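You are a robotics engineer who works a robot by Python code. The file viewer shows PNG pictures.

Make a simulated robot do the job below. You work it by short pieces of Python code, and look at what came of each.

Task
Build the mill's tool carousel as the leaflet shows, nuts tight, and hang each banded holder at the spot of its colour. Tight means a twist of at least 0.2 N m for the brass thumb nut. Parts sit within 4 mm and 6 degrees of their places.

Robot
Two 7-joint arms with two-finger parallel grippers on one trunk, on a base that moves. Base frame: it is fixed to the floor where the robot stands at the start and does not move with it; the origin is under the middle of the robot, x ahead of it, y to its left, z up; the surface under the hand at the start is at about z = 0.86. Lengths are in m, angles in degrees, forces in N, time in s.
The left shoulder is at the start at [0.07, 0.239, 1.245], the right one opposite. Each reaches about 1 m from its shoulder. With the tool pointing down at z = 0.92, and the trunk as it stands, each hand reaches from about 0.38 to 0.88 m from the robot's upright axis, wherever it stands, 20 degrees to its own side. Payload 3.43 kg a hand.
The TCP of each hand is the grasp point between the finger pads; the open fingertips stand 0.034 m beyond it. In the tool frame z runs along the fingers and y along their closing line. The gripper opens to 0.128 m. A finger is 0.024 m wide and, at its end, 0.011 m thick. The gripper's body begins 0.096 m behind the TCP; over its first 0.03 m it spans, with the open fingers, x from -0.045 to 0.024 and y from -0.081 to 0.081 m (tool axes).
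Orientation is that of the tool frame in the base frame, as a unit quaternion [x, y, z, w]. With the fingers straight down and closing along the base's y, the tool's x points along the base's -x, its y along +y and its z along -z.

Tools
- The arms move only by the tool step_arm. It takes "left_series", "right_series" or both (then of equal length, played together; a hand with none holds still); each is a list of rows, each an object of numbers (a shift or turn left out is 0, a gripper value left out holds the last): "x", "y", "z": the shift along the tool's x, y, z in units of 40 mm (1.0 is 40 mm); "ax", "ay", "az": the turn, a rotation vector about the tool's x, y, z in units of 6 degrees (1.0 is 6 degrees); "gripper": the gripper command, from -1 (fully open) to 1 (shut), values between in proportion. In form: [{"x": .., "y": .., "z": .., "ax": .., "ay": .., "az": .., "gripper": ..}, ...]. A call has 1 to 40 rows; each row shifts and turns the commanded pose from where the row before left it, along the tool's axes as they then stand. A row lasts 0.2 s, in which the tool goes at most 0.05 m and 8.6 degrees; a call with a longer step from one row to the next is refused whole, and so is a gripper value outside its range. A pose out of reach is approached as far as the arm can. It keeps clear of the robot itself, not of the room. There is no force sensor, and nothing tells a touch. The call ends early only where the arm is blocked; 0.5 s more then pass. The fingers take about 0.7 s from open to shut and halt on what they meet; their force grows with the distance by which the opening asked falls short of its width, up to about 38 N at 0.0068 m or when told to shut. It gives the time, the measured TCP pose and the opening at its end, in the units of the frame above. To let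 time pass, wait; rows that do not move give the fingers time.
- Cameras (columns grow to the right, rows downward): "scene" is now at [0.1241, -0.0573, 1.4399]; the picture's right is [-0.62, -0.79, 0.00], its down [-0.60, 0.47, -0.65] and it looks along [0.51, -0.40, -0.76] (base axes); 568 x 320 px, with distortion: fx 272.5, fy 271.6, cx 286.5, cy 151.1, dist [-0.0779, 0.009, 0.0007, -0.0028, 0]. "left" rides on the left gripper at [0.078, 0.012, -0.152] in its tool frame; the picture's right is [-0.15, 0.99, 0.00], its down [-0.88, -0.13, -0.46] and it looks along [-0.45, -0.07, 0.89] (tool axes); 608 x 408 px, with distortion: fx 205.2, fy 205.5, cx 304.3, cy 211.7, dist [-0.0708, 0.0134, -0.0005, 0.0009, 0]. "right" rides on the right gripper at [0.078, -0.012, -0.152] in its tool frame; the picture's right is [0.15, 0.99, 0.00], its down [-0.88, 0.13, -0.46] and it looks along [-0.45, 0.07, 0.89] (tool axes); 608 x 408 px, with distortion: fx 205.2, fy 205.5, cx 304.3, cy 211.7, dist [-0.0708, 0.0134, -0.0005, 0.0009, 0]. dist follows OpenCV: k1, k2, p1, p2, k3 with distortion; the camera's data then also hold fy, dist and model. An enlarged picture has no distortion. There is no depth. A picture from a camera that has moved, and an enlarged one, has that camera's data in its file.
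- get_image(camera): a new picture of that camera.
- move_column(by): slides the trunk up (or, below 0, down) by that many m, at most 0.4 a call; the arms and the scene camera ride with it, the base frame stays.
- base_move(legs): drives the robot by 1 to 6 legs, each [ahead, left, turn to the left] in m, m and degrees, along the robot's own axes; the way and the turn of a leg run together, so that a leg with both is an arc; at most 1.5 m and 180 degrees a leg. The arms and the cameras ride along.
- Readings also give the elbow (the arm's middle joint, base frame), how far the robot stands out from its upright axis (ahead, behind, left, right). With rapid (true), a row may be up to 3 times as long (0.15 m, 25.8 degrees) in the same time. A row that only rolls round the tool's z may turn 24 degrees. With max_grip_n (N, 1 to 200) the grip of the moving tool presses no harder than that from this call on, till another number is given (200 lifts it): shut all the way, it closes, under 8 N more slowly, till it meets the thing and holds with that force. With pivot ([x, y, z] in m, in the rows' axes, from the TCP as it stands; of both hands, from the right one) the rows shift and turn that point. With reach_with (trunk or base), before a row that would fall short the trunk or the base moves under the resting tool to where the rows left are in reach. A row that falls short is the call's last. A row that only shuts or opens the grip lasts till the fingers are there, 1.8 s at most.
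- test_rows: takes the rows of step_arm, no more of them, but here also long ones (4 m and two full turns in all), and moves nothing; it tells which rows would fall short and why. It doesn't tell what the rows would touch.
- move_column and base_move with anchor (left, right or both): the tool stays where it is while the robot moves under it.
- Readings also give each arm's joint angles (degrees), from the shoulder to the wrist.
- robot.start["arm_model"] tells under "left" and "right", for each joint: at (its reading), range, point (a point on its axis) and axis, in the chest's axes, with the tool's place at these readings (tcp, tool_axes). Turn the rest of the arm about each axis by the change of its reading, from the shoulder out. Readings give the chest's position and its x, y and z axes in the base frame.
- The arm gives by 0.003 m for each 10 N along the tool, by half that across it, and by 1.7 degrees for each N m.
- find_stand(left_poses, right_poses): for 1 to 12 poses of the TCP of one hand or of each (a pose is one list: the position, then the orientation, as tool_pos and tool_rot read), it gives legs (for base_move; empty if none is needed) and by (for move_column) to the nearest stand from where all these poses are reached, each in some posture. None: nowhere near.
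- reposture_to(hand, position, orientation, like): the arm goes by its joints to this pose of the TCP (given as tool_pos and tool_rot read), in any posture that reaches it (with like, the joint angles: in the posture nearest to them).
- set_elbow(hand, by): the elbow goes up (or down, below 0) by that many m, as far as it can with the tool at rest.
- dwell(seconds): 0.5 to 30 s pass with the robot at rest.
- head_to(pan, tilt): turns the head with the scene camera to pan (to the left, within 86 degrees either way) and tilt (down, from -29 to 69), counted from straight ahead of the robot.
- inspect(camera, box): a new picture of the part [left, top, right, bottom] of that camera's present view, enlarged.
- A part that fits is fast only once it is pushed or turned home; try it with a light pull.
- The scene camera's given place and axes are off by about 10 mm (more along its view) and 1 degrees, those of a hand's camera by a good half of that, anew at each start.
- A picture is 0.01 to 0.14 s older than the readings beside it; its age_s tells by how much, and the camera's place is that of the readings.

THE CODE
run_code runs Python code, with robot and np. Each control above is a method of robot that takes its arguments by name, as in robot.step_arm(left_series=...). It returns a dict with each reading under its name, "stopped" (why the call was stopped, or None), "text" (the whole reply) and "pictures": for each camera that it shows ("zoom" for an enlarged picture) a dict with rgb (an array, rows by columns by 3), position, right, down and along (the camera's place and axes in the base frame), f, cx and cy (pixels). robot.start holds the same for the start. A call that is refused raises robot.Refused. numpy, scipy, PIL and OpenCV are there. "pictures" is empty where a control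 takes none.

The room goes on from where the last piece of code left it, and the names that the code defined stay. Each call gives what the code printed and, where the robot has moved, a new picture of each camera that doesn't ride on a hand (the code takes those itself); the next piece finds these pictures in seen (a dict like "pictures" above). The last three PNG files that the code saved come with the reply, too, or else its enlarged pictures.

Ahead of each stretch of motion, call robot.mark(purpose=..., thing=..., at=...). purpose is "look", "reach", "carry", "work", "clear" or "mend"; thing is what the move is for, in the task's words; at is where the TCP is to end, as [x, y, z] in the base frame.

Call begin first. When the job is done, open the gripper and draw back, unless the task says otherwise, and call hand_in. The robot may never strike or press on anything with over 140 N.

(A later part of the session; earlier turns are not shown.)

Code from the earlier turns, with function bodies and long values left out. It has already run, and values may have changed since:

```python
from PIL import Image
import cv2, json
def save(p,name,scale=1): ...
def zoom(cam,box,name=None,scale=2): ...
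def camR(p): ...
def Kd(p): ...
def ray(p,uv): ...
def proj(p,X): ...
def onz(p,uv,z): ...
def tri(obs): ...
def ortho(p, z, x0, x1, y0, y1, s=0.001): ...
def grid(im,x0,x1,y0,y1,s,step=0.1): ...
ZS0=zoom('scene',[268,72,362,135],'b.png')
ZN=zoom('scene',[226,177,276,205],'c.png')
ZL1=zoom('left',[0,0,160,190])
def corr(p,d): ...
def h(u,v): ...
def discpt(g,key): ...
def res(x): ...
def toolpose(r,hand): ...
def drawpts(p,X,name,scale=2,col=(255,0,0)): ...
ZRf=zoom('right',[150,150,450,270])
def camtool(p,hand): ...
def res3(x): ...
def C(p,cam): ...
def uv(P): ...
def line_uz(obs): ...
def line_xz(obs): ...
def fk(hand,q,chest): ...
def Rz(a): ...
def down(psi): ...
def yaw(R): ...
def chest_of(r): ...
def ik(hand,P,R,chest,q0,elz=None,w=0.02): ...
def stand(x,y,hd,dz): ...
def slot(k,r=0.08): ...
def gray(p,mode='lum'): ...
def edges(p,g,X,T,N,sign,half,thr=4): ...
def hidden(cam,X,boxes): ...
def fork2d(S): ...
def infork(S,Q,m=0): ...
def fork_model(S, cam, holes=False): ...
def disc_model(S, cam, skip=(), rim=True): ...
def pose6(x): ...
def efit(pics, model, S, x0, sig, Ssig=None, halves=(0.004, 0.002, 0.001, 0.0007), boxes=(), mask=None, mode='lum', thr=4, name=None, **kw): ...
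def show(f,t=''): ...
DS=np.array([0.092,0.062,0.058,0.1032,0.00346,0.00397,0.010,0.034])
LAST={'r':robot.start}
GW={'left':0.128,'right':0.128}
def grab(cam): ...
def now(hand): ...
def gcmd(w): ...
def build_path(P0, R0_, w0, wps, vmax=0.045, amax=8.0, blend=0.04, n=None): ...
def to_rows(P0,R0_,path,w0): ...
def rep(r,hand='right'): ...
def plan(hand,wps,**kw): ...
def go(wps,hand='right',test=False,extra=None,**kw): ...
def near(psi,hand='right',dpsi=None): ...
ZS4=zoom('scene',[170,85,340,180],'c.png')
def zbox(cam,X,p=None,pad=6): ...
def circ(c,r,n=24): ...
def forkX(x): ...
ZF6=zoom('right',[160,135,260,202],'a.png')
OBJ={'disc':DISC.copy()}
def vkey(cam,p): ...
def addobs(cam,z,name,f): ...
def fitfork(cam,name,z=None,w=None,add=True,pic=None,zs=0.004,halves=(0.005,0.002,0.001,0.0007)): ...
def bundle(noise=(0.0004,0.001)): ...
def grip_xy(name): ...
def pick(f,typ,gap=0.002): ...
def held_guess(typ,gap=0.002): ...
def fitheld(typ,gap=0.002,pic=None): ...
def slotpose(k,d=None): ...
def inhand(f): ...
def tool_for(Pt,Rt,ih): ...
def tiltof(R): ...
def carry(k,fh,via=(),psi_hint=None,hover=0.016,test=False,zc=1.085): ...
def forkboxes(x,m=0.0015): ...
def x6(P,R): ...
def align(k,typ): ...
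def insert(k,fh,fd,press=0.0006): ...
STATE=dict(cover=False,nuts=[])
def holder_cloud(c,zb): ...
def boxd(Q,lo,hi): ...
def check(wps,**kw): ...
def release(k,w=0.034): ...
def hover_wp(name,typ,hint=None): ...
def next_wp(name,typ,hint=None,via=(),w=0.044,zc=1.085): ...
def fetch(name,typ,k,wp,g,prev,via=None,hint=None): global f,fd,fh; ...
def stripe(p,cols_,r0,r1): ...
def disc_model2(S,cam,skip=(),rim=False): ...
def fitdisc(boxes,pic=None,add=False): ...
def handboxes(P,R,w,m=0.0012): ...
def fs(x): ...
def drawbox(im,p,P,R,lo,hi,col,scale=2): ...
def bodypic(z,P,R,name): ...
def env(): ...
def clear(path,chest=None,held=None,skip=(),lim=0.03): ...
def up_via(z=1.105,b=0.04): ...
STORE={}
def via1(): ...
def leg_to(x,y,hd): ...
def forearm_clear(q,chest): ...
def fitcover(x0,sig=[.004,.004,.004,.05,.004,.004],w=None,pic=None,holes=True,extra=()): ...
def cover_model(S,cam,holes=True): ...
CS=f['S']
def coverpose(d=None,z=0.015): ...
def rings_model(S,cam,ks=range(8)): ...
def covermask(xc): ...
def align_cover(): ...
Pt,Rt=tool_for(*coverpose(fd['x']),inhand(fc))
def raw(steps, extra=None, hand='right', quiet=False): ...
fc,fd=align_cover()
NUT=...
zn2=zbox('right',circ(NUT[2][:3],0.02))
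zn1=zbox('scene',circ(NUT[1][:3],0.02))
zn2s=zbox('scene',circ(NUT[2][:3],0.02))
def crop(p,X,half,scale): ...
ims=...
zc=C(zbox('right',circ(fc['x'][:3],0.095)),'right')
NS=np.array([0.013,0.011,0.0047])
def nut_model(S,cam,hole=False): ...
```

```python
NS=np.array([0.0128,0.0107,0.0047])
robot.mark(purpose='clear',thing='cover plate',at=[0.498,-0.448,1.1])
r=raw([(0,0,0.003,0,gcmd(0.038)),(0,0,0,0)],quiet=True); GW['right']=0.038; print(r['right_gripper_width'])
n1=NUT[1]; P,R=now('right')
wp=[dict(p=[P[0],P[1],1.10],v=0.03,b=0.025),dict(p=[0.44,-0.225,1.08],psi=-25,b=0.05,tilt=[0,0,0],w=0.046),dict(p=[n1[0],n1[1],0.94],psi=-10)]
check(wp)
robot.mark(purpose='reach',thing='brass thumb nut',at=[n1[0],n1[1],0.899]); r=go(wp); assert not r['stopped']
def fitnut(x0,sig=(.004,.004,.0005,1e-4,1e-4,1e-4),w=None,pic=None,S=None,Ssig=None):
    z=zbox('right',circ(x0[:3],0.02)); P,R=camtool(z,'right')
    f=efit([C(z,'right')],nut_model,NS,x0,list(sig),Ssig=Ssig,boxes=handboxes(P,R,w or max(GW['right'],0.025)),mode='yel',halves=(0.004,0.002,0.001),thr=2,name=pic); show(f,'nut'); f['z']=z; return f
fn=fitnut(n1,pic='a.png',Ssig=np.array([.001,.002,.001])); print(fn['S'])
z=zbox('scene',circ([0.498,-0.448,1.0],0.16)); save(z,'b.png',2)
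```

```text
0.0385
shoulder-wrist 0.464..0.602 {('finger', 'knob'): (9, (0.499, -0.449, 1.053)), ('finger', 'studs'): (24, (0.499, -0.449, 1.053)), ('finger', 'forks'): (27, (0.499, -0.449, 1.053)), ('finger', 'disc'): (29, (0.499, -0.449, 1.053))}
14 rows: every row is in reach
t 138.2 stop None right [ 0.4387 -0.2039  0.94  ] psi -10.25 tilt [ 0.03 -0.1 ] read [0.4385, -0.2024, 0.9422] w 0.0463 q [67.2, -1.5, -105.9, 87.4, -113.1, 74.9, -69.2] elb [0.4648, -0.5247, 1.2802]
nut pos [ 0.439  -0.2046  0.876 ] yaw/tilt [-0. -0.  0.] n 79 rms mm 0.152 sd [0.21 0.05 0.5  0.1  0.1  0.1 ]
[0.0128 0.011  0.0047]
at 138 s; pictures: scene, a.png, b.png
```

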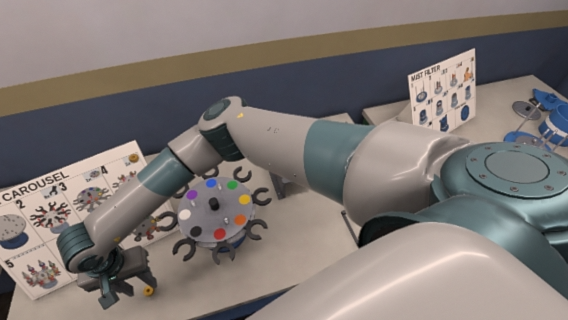

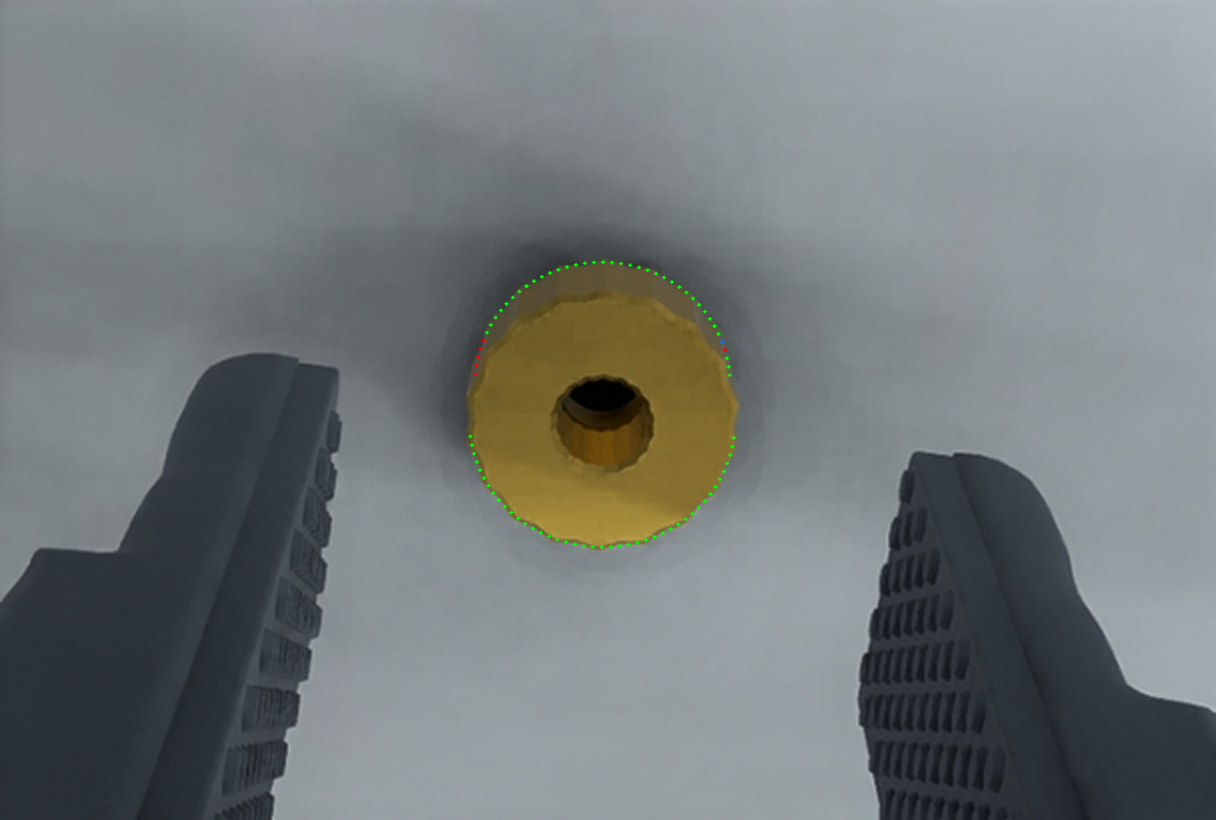

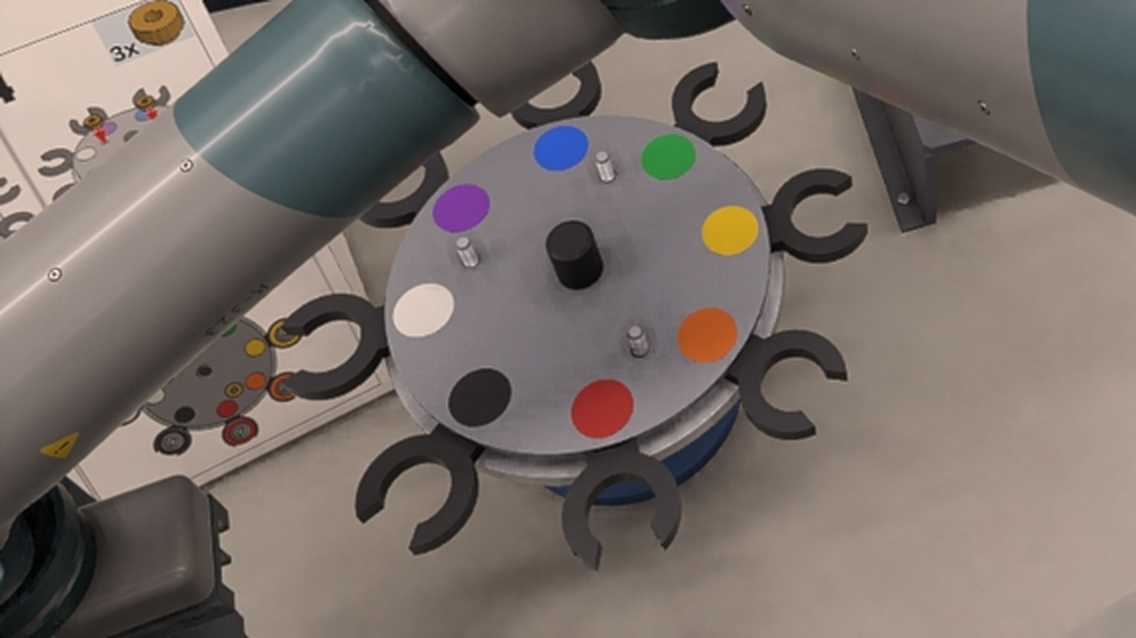

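```python
NS=np.array([0.0128,0.011,0.0047]); YC=-0.00026
def picknut(fn):
    o=fn['x']; P,R=now('right'); t=o[:3]-down(yaw(R))@[0,YC,0]; zt=0.8975
    rows,path=plan('right',[dict(p=[t[0],t[1],zt+0.018],tilt=[0,0,0],v=0.02,b=0.008),dict(p=[t[0],t[1],zt],v=0.012)])
    r=robot.step_arm(right_series=rows+[dict(x=0),dict(gripper=1.0)]); GW['right']=0.0; rep(r); assert not r['stopped']
    P,R=now('right'); f=fitnut(np.r_[P[:2],0.876,0,0,0],pic='a.png'); ih=(f['x'][:3]-P)@R; print('nut in tool',ih*1e3); return ih
def stud(k,d=None):
    P,R=pose6(OBJ['disc'] if d is None else d); return P+R@Rz(45*k)@[0.058,0,0]
ihn=picknut(fn); assert 0.022<LAST['r']['right_gripper_width']<0.028
def over_stud(k,ihn,psi,gap=0.005):
    return stud(k)+[0,0,0.033+gap+0.016]-down(psi)@ihn
P,R=now('right'); T=over_stud(3.5,ihn,50)
wp=[dict(p=[P[0],P[1]-0.005,1.06],psi=yaw(R)+15,v=0.04,b=0.04),dict(p=[0.44,-0.30,1.095],psi=yaw(R)+32,b=0.04),dict(p=[T[0],T[1],1.095],psi=50,b=0.02,tilt=[0,0,0]),dict(p=T,v=0.012)]
check(wp,held=([-0.013,-0.013,0.02],[0.013,0.013,0.038]))
```

```text
t 140.5 stop None right [ 0.4389 -0.2036  0.8981] psi -10.26 tilt [ 0.1  -0.02] read [0.4383, -0.2025, 0.8983] w 0.0249 q [63.9, -2.4, -107.9, 82.3, -115.2, 71.6, -71.5] elb [0.4503, -0.521, 1.2571]
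nut pos [ 0.4391 -0.2039  0.8764] yaw/tilt [0. 0. 0.] n 62 rms mm 0.141 sd [0.14 0.06 0.32 0.1  0.1  0.1 ]
nut in tool [-0.2402 -0.2364 21.6608]
shoulder-wrist 0.414..0.617 {('held', 'studs'): (3, (0.441, -0.456, 1.065)), ('finger', 'studs'): (9, (0.441, -0.456, 1.065)), ('finger', 'knob'): (26, (0.441, -0.456, 1.068)), ('held', 'forks'): (28, (0.441, -0.456, 1.065))}
14 rows: every row is in reach
at 140 s; pictures: scene, a.png
```

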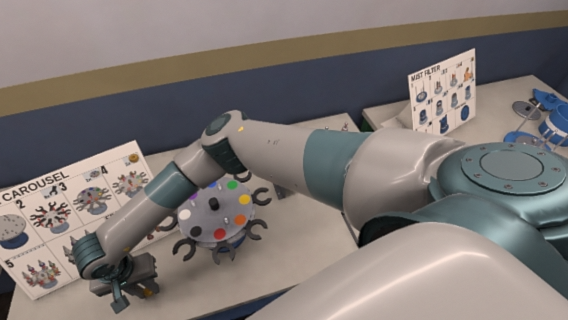

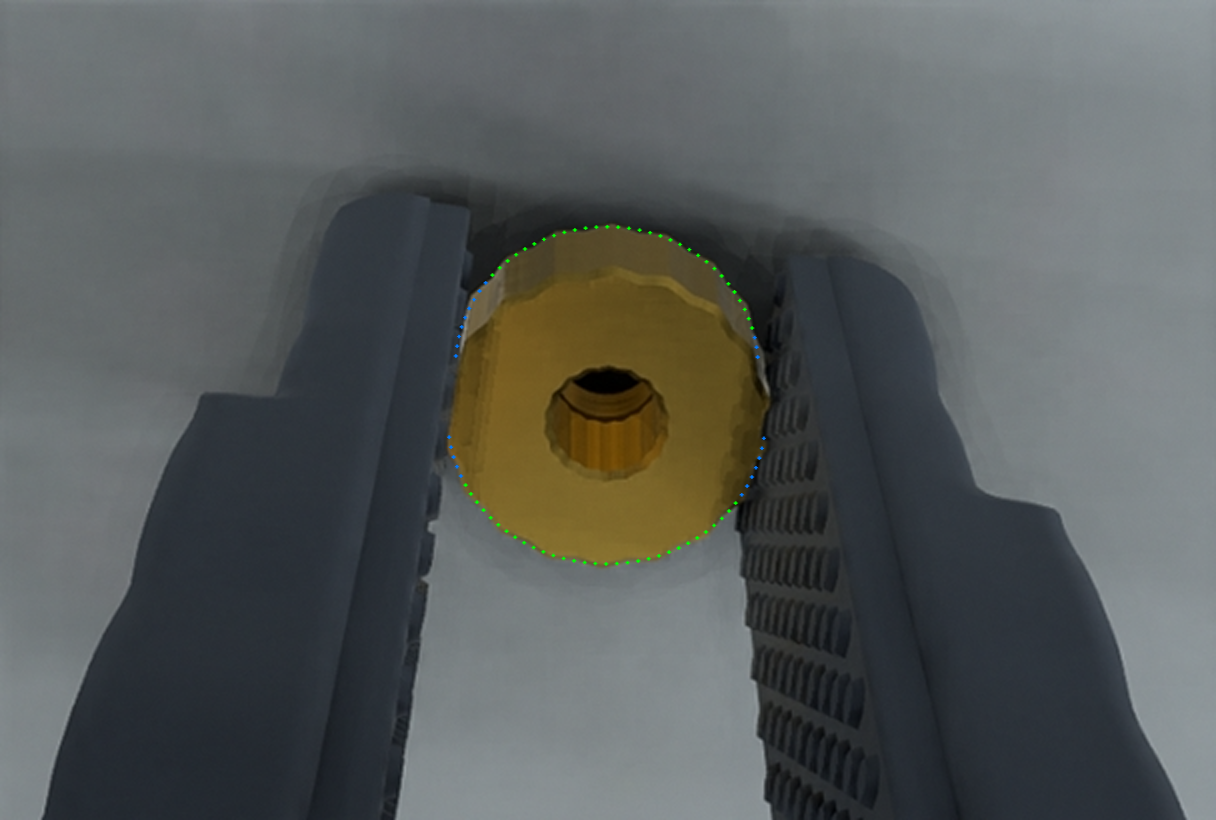

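```python
robot.mark(purpose='carry',thing='brass thumb nut',at=list(T)); r=go(wp); assert not r['stopped']
COV0=x6(*coverpose())
def frame_now(pic=None,w=0.025,quiet=False):
    # carousel frame from rings, and the cover's pose, both as the hand camera sees them now
    P,R=now('right'); pc=C(grab('right'),'right'); hb=handboxes(P,R,w)+[(P,R,np.array([-.014,-.014,0.015]),np.array([.014,.014,0.04]))]
    nb=[(stud(k),np.eye(3),np.array([-.014,-.014,0.015]),np.array([.014,.014,0.034])) for k in STATE['nuts']]
    z=zbox('right',circ(COV0[:3],0.095),p=pc); Pc,Rc=pose6(COV0)
    fc=efit([C(z,'right')],cover_model,CS,COV0,[.002,.002,.002,.01,.002,.002],boxes=hb+nb+[(Pc,Rc,np.array([-.013,-.013,0]),np.array([.013,.013,0.03]))],mode='min',halves=(0.003,0.0015,0.0008),holes=False,name=pic)
    pics=[]
    for k in range(8):
        X=circ(slotpose(k)[0]+slotpose(k)[1]@[0.036,0,0],0.028); u=proj(pc,X)
        vis=covermask(COV0)(pc,X)&~hidden(pc['position'],X,hb)&(u[:,1]>3)&(u[:,0]>3)&(u[:,0]<605)
        if vis.sum()>7: pics.append(C(zbox('right',X[vis],p=pc),'right'))
    fd=efit(pics,rings_model,DS,OBJ['disc'],[.002,.002,.001,.004,.002,.002],boxes=hb,mask=covermask(COV0),halves=(0.003,0.0015,0.001))
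    if not quiet: show(fc,'cover'); show(fd,'rings %d'%len(pics))
    return fc,fd
def nut_vs_stud(k,ihn,pic='a.png'):
    fc,fd=frame_now('b.png'); P,R=now('right')
    fn=fitnut(np.r_[P+R@ihn,0,0,0],sig=(.002,.002,.0003,1e-4,1e-4,1e-4),pic=pic); print('nut in tool',(fn['x'][:3]-P)@R*1e3)
    s1=stud(k,fd['x']); s2=stud(k,fc['x'])-[0,0,0.015]
    print('nut top - stud base: rings',(fn['x'][:3]-s1)*1e3,'cover',(fn['x'][:3]-s2)*1e3)
    return fn,s1,s2
fn,s1,s2=nut_vs_stud(3.5,ihn)
```

```text
t 143.7 stop None right [ 0.4405 -0.4569  1.0667] psi 49.97 tilt [-0.32  0.23] read [0.441, -0.4568, 1.0649] w 0.0249 q [82.8, 33.6, -108.2, 125.4, -108.0, 75.7, -129.8] elb [0.4661, -0.782, 1.3991]
cover pos [ 0.4974 -0.4481  1.0062] yaw/tilt [29.87  0.19 -0.11] n 120 rms mm 0.146 sd [0.04 0.03 0.1  0.4  1.24 1.01]
rings 6 pos [ 0.498  -0.4484  0.9914] yaw/tilt [30.2   0.6   0.18] n 423 rms mm 0.178 sd [0.03 0.02 0.06 0.18 0.64 0.4 ]
nut pos [ 0.4406 -0.4568  1.0449] yaw/tilt [-0.  0.  0.] n 61 rms mm 0.132 sd [0.07 0.1  0.24 0.1  0.1  0.1 ]
nut in tool [-0.2616 -0.162  21.7595]
nut top - stud base: rings [ 0.071  -0.6142 53.4159] cover [ 0.6948 -1.3084 53.8306]
at 144 s; pictures: scene, b.png, a.png
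```

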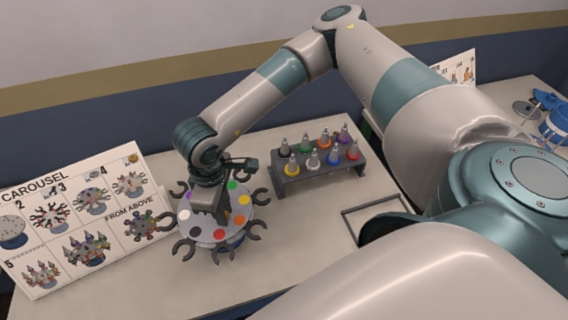

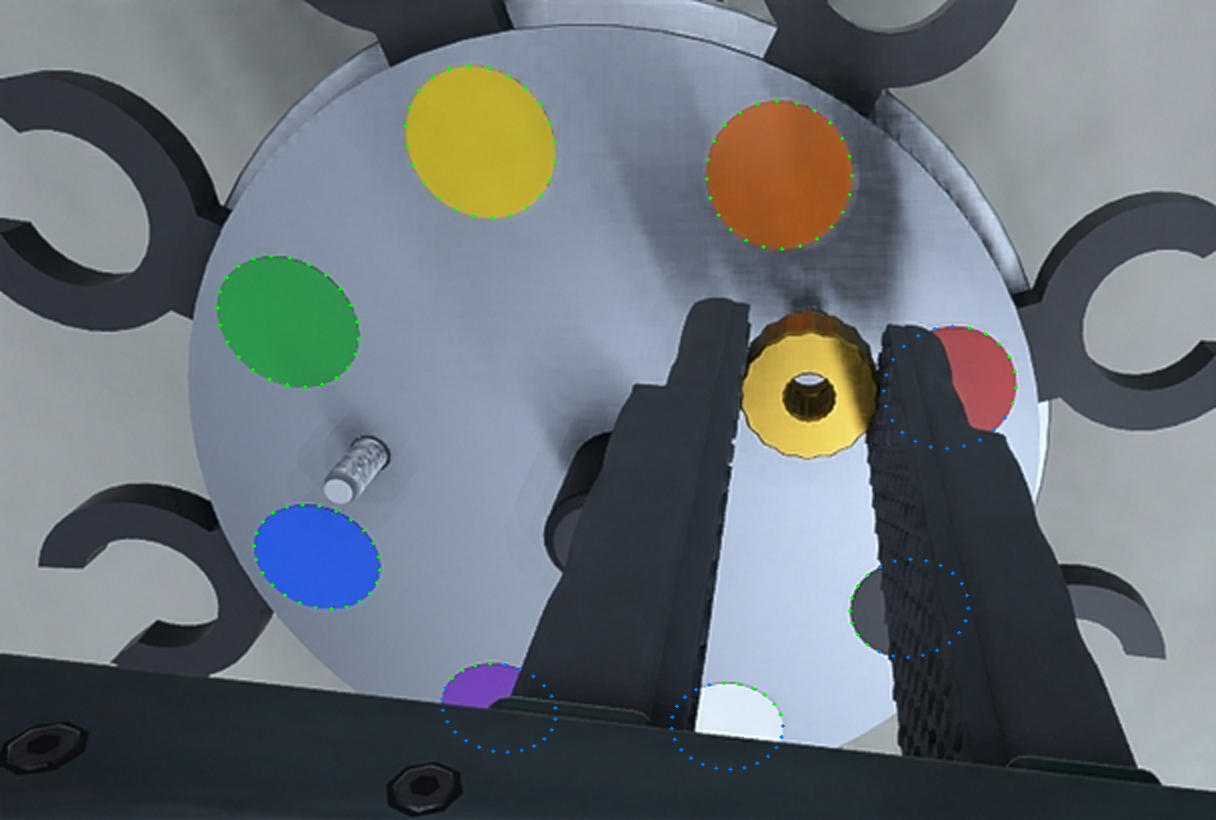

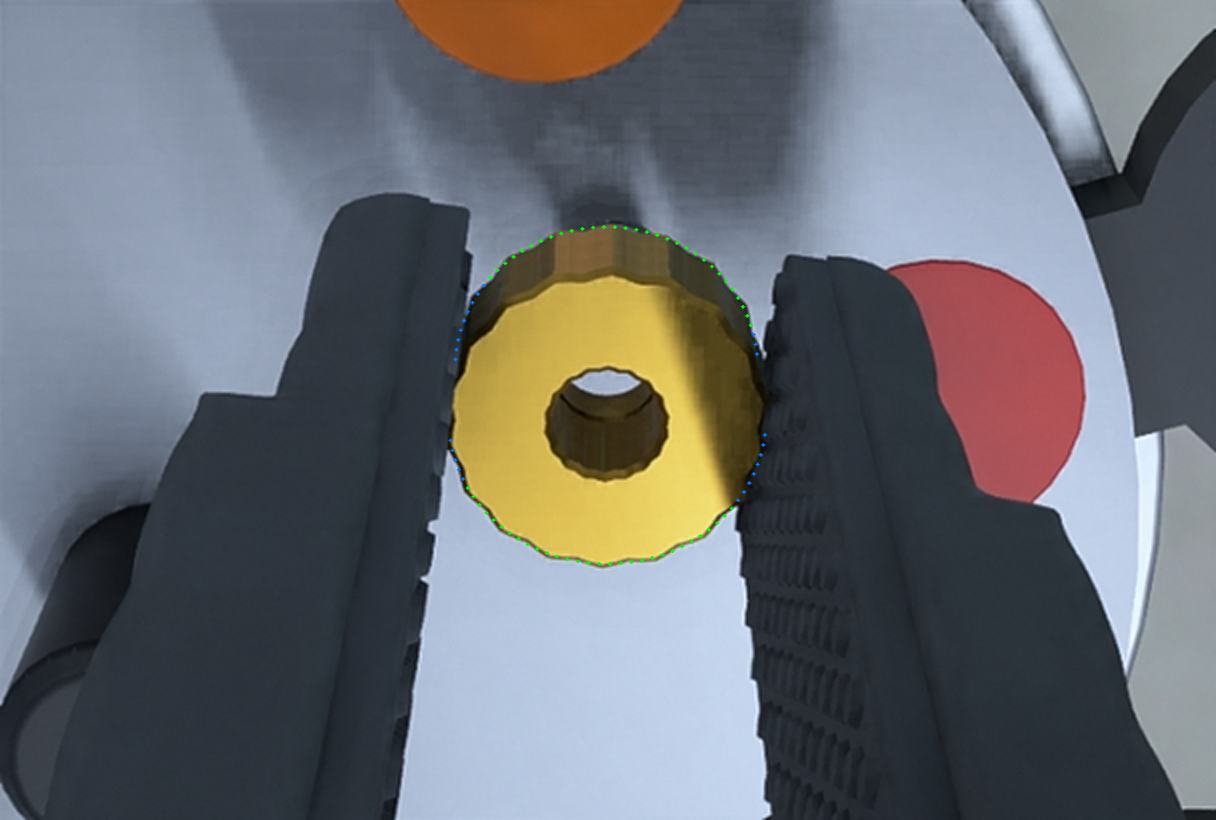

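```python
r=raw([(0,0.0003,-0.0015,14),(0,0.0002,-0.002,18),(0,0,-0.002,0),(0,0,-0.002,0),(0,0,-0.001,0)])
fn,s1,s2=nut_vs_stud(3.5,ihn)
zs=zbox('scene',circ(stud(3.5)+[0,0,0.03],0.02)); save(zs,'c.png',2)
```

```text
Traceback (most recent call last):
  File "code66", line 2, in <module>
    r=raw([(0,0.0003,-0.0015,14),(0,0.0002,-0.002,18),(0,0,-0.002,0),(0,0,-0.002,0),(0,0,-0.001,0)])
  File "code59", line 9, in raw
    r=robot.step_arm(**{hand+'_series':rows},**(extra or {})); LAST['r']=r
Refused: row 2 steps farther than a row can; nothing moved
at 144 s; pictures: scene
```

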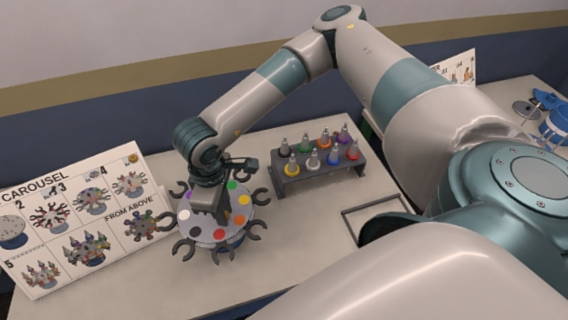

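```python
r=raw([(0,0.0002,-0.0008,8),(0,0.0002,-0.001,8),(0,0.0001,-0.001,8),(0,0,-0.001,8),(0,0,-0.002,0),(0,0,-0.002,0),(0,0,-0.001,0)])
fn,s1,s2=nut_vs_stud(3.5,ihn)
zs=zbox('scene',circ(stud(3.5)+[0,0,0.03],0.02)); save(zs,'c.png',2)
```

```text
t 145.5 stop None right [ 0.4411 -0.4556  1.0572] psi 81.90 tilt [-0.39  0.08] read [0.4408, -0.4549, 1.0558] w 0.0249 q [85.4, 32.4, -112.5, 125.0, -107.9, 72.1, -160.5] elb [0.4719, -0.7721, 1.4068]
cover pos [ 0.4986 -0.4479  1.0056] yaw/tilt [29.94  0.13 -0.05] n 144 rms mm 0.149 sd [0.04 0.03 0.08 0.34 0.95 0.88]
rings 6 pos [ 0.4991 -0.4483  0.9903] yaw/tilt [30.21  0.28  0.01] n 432 rms mm 0.173 sd [0.03 0.02 0.06 0.17 0.57 0.46]
nut pos [ 0.4412 -0.4554  1.0354] yaw/tilt [-0.  0.  0.] n 61 rms mm 0.149 sd [0.06 0.11 0.24 0.1  0.1  0.1 ]
nut in tool [-0.2672 -0.2226 21.8047]
nut top - stud base: rings [-0.4312  0.6974 45.1351] cover [ 0.0641  0.0122 44.8759]
at 145 s; pictures: scene, b.png, a.png, c.png
```

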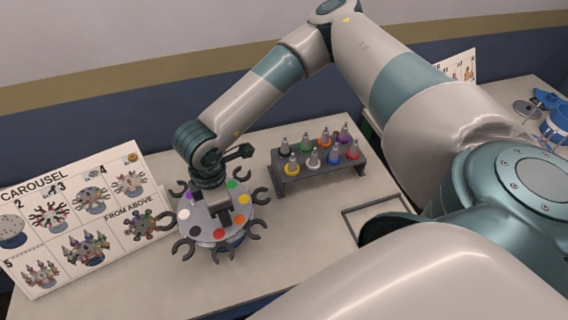

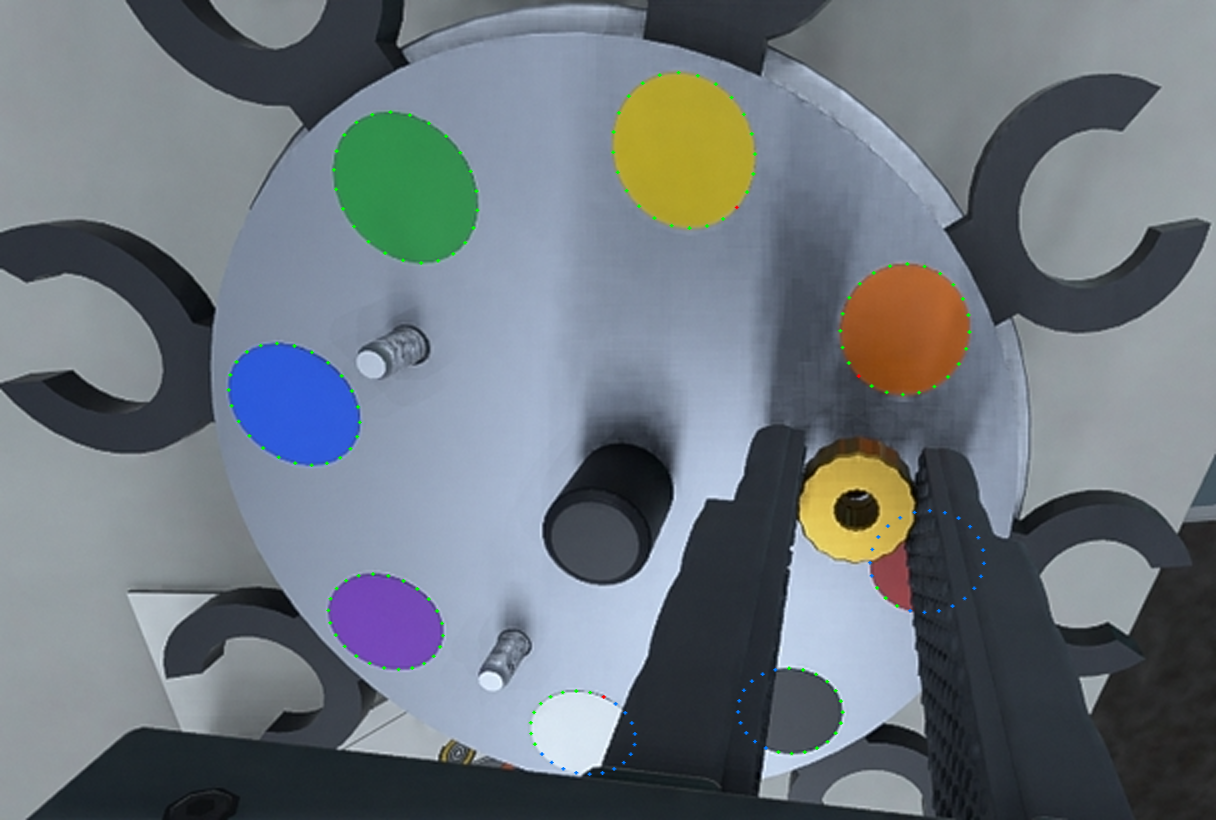

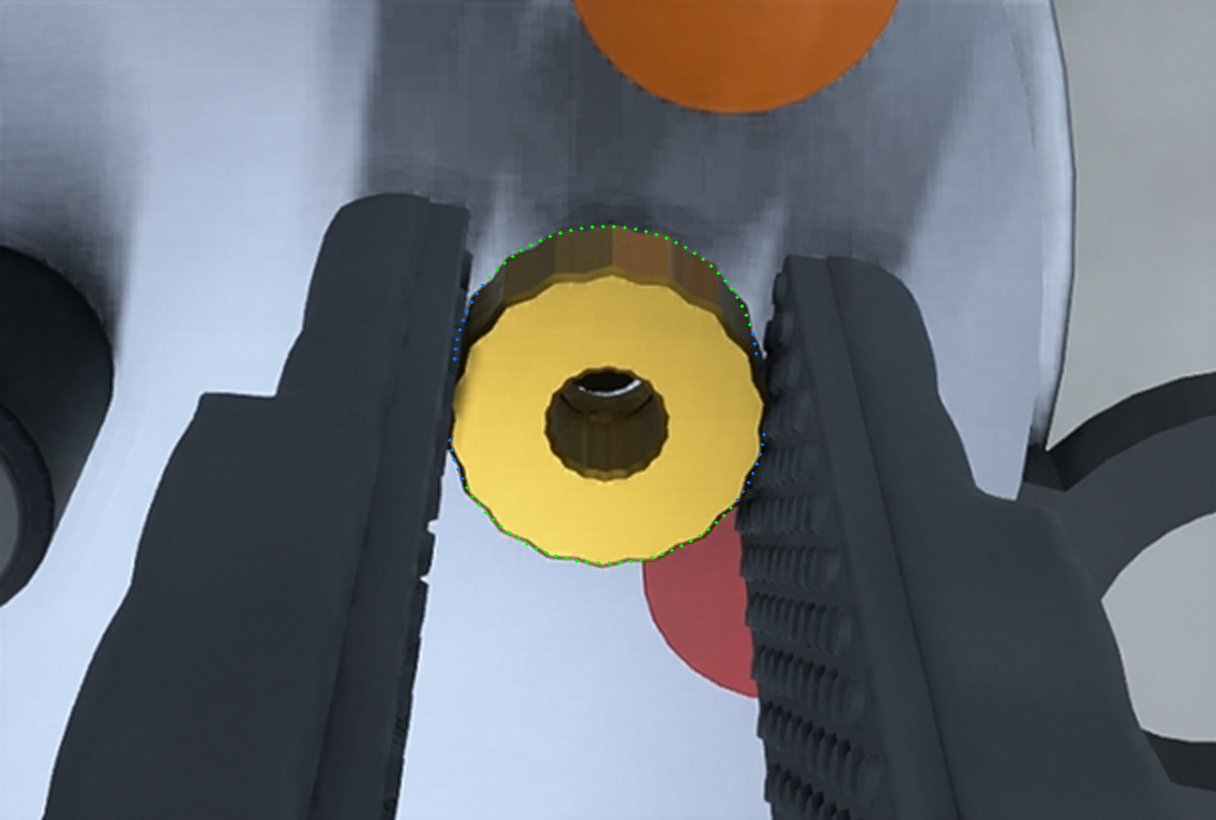

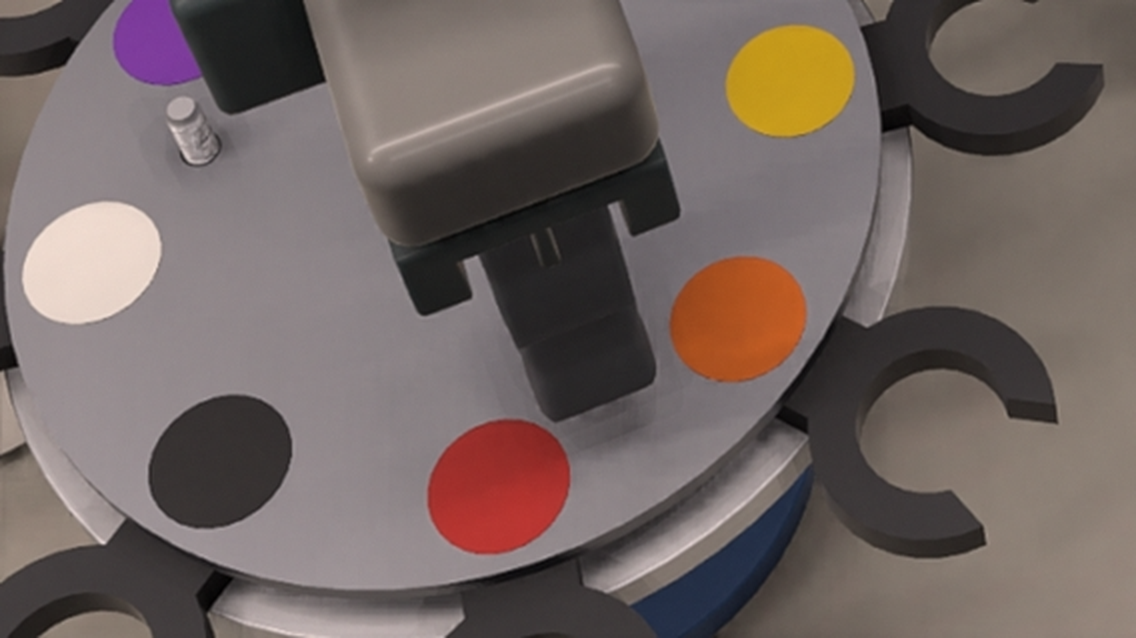

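```python
r=raw([(0.0002,-0.0003,-0.001,0),(0,0,-0.002,0),(0,0,-0.0012,0)])
fn,s1,s2=nut_vs_stud(3.5,ihn)
```

```text
t 146.3 stop None right [ 0.442  -0.4556  1.053 ] psi 81.85 tilt [-0.26  0.05] read [0.4416, -0.4545, 1.0532] w 0.0249 q [85.1, 32.3, -112.6, 124.6, -108.3, 71.9, -160.6] elb [0.4701, -0.7725, 1.4066]
cover pos [ 0.4989 -0.4479  1.0054] yaw/tilt [29.91  0.16 -0.18] n 145 rms mm 0.145 sd [0.03 0.03 0.08 0.33 0.93 0.87]
rings 6 pos [ 0.4994 -0.4483  0.9902] yaw/tilt [30.18  0.31 -0.11] n 445 rms mm 0.182 sd [0.03 0.02 0.05 0.17 0.56 0.44]
nut pos [ 0.4421 -0.4554  1.0312] yaw/tilt [-0.  0.  0.] n 61 rms mm 0.151 sd [0.06 0.11 0.25 0.1  0.1  0.1 ]
nut in tool [-0.2659 -0.2286 21.7973]
nut top - stud base: rings [ 0.1725  0.6402 41.1818] cover [ 0.7378 -0.0148 40.9583]
at 146 s; pictures: scene, b.png, a.png
```

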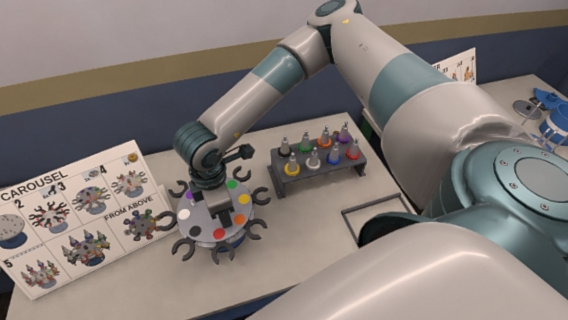

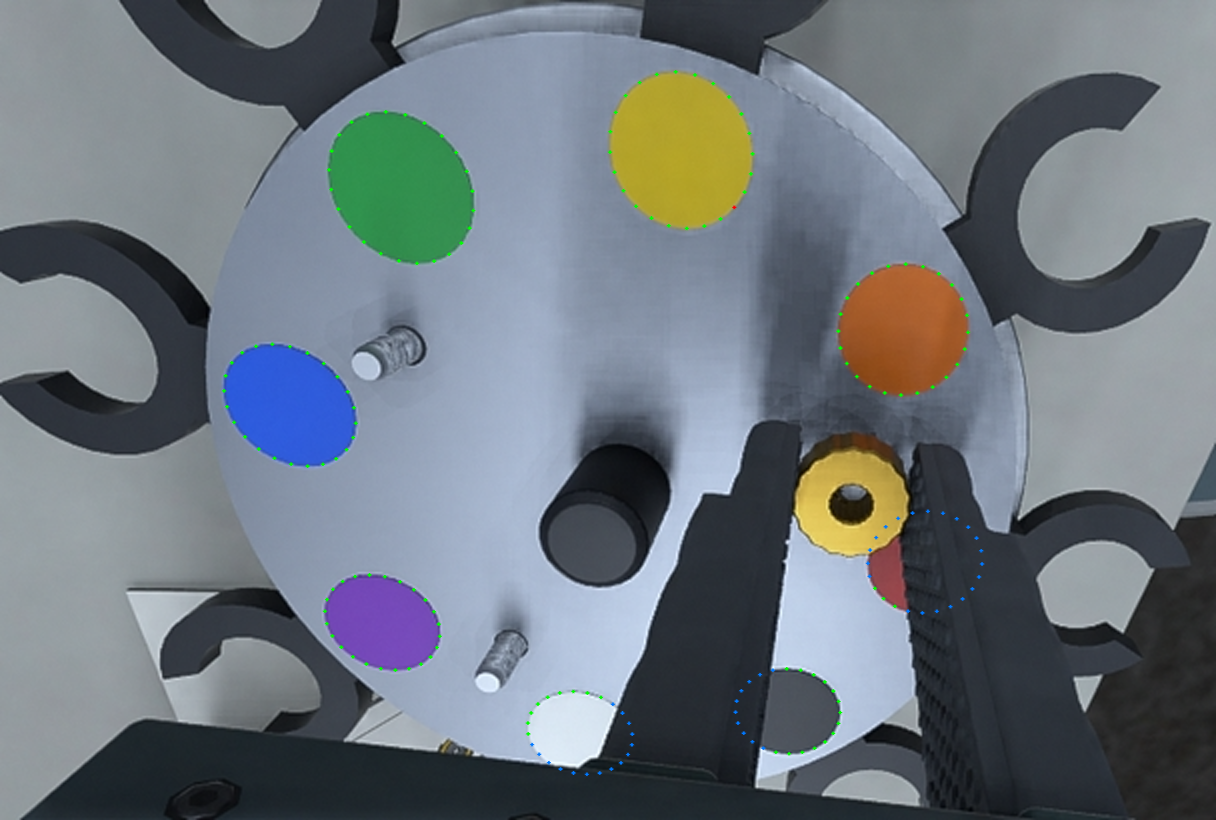

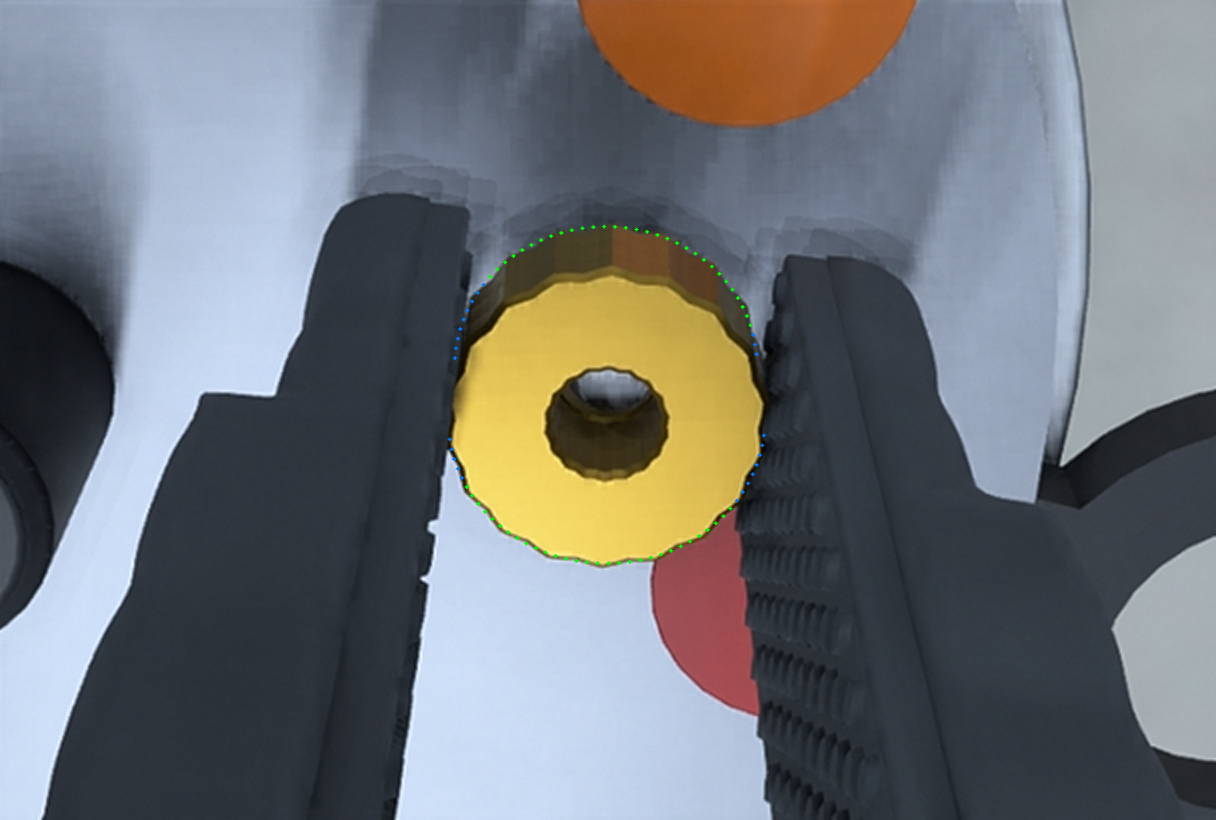

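```python
r=raw([(0,-0.0003,-0.0015,0),(0,0,-0.0025,0),(0,0,-0.002,0)])
fn,s1,s2=nut_vs_stud(3.5,ihn)
```

```text
t 147.3 stop None right [ 0.4417 -0.4556  1.0477] psi 81.70 tilt [-0.27  0.02] read [0.4402, -0.4552, 1.0484] w 0.025 q [84.6, 32.3, -112.9, 124.4, -109.0, 71.7, -160.5] elb [0.4696, -0.7728, 1.4042]
cover pos [ 0.4991 -0.4476  1.0045] yaw/tilt [29.79  0.17 -0.08] n 146 rms mm 0.149 sd [0.04 0.03 0.08 0.34 0.93 0.84]
rings 6 pos [ 0.4996 -0.448   0.9891] yaw/tilt [30.07  0.34 -0.05] n 411 rms mm 0.167 sd [0.03 0.02 0.06 0.17 0.6  0.46]
nut pos [ 0.4418 -0.4554  1.0259] yaw/tilt [-0.  0.  0.] n 61 rms mm 0.146 sd [0.06 0.11 0.24 0.1  0.1  0.1 ]
nut in tool [-0.2504 -0.2441 21.8535]
nut top - stud base: rings [-0.2446  0.2362 36.8299] cover [ 0.2903 -0.4247 36.4775]
at 147 s; pictures: scene, b.png, a.png
```

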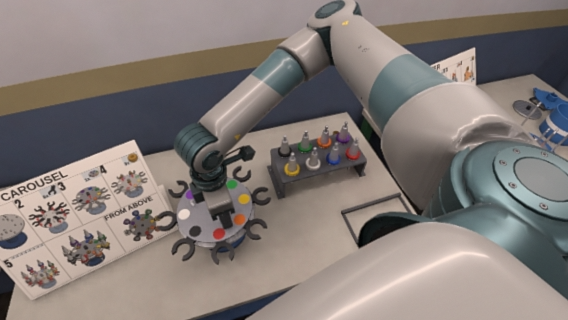

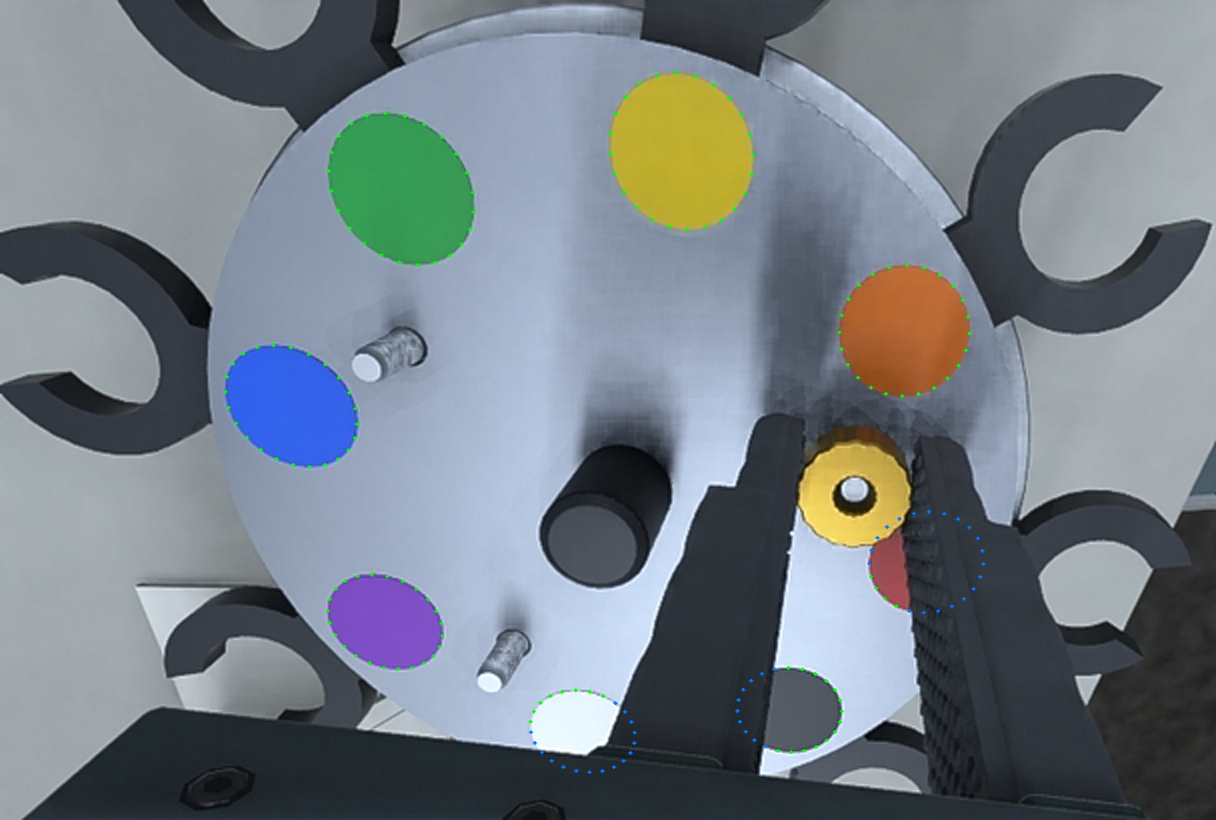

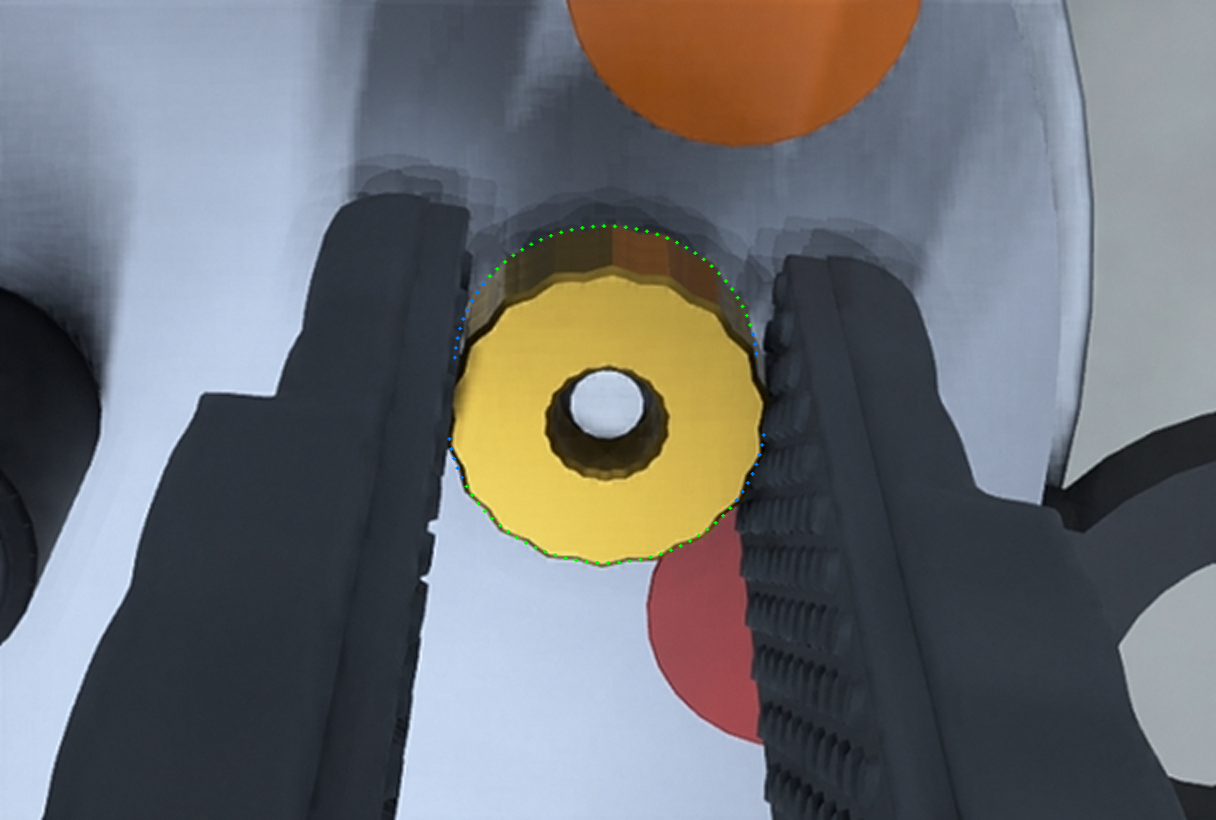

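```python
def turn_steps(total,dz=0,mx=23.5):
    n=int(np.ceil(abs(total)/mx+1)); w=np.ones(n); w[0]=w[-1]=0.5; w/=w.sum()
    return [(0,0,dz*a,total*a) for a in w]
def rows_of(steps):
    return [dict(z=float(-s[2]/0.04),az=float(-s[3]/6)) for s in steps]
st_=turn_steps(-322,-0.0011); print(robot.test_rows(right_series=rows_of(st_))['text'])
robot.mark(purpose='work',thing='brass thumb nut',at=list(now('right')[0]))
try: r=raw(st_)
except robot.Refused as e: print(e); r=raw(turn_steps(-322))
fn,s1,s2=nut_vs_stud(3.5,ihn)
```

```text
every row is in reach
t 150.8 stop None right [ 0.4406 -0.4557  1.0477] psi 120.49 tilt [0.1  0.01] read [0.4411, -0.4555, 1.0469] w 0.0249 q [51.3, 33.5, -71.8, 124.4, -119.5, 103.0, 147.0] elb [0.3954, -0.786, 1.2223]
cover pos [ 0.498  -0.4473  1.0056] yaw/tilt [29.86  0.08 -0.04] n 142 rms mm 0.116 sd [0.03 0.03 0.06 0.31 0.92 0.82]
rings 5 pos [ 0.4984 -0.4479  0.9902] yaw/tilt [30.17  0.22 -0.1 ] n 386 rms mm 0.146 sd [0.02 0.02 0.04 0.13 0.44 0.47]
nut pos [ 0.4407 -0.4553  1.0258] yaw/tilt [ 0. -0.  0.] n 62 rms mm 0.154 sd [0.09 0.09 0.25 0.1  0.1  0.1 ]
nut in tool [-0.2685 -0.2645 21.8834]
nut top - stud base: rings [-0.2044  0.3461 35.7498] cover [ 0.1976 -0.5584 35.2185]
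at 151 s; pictures: scene, b.png, a.png
```

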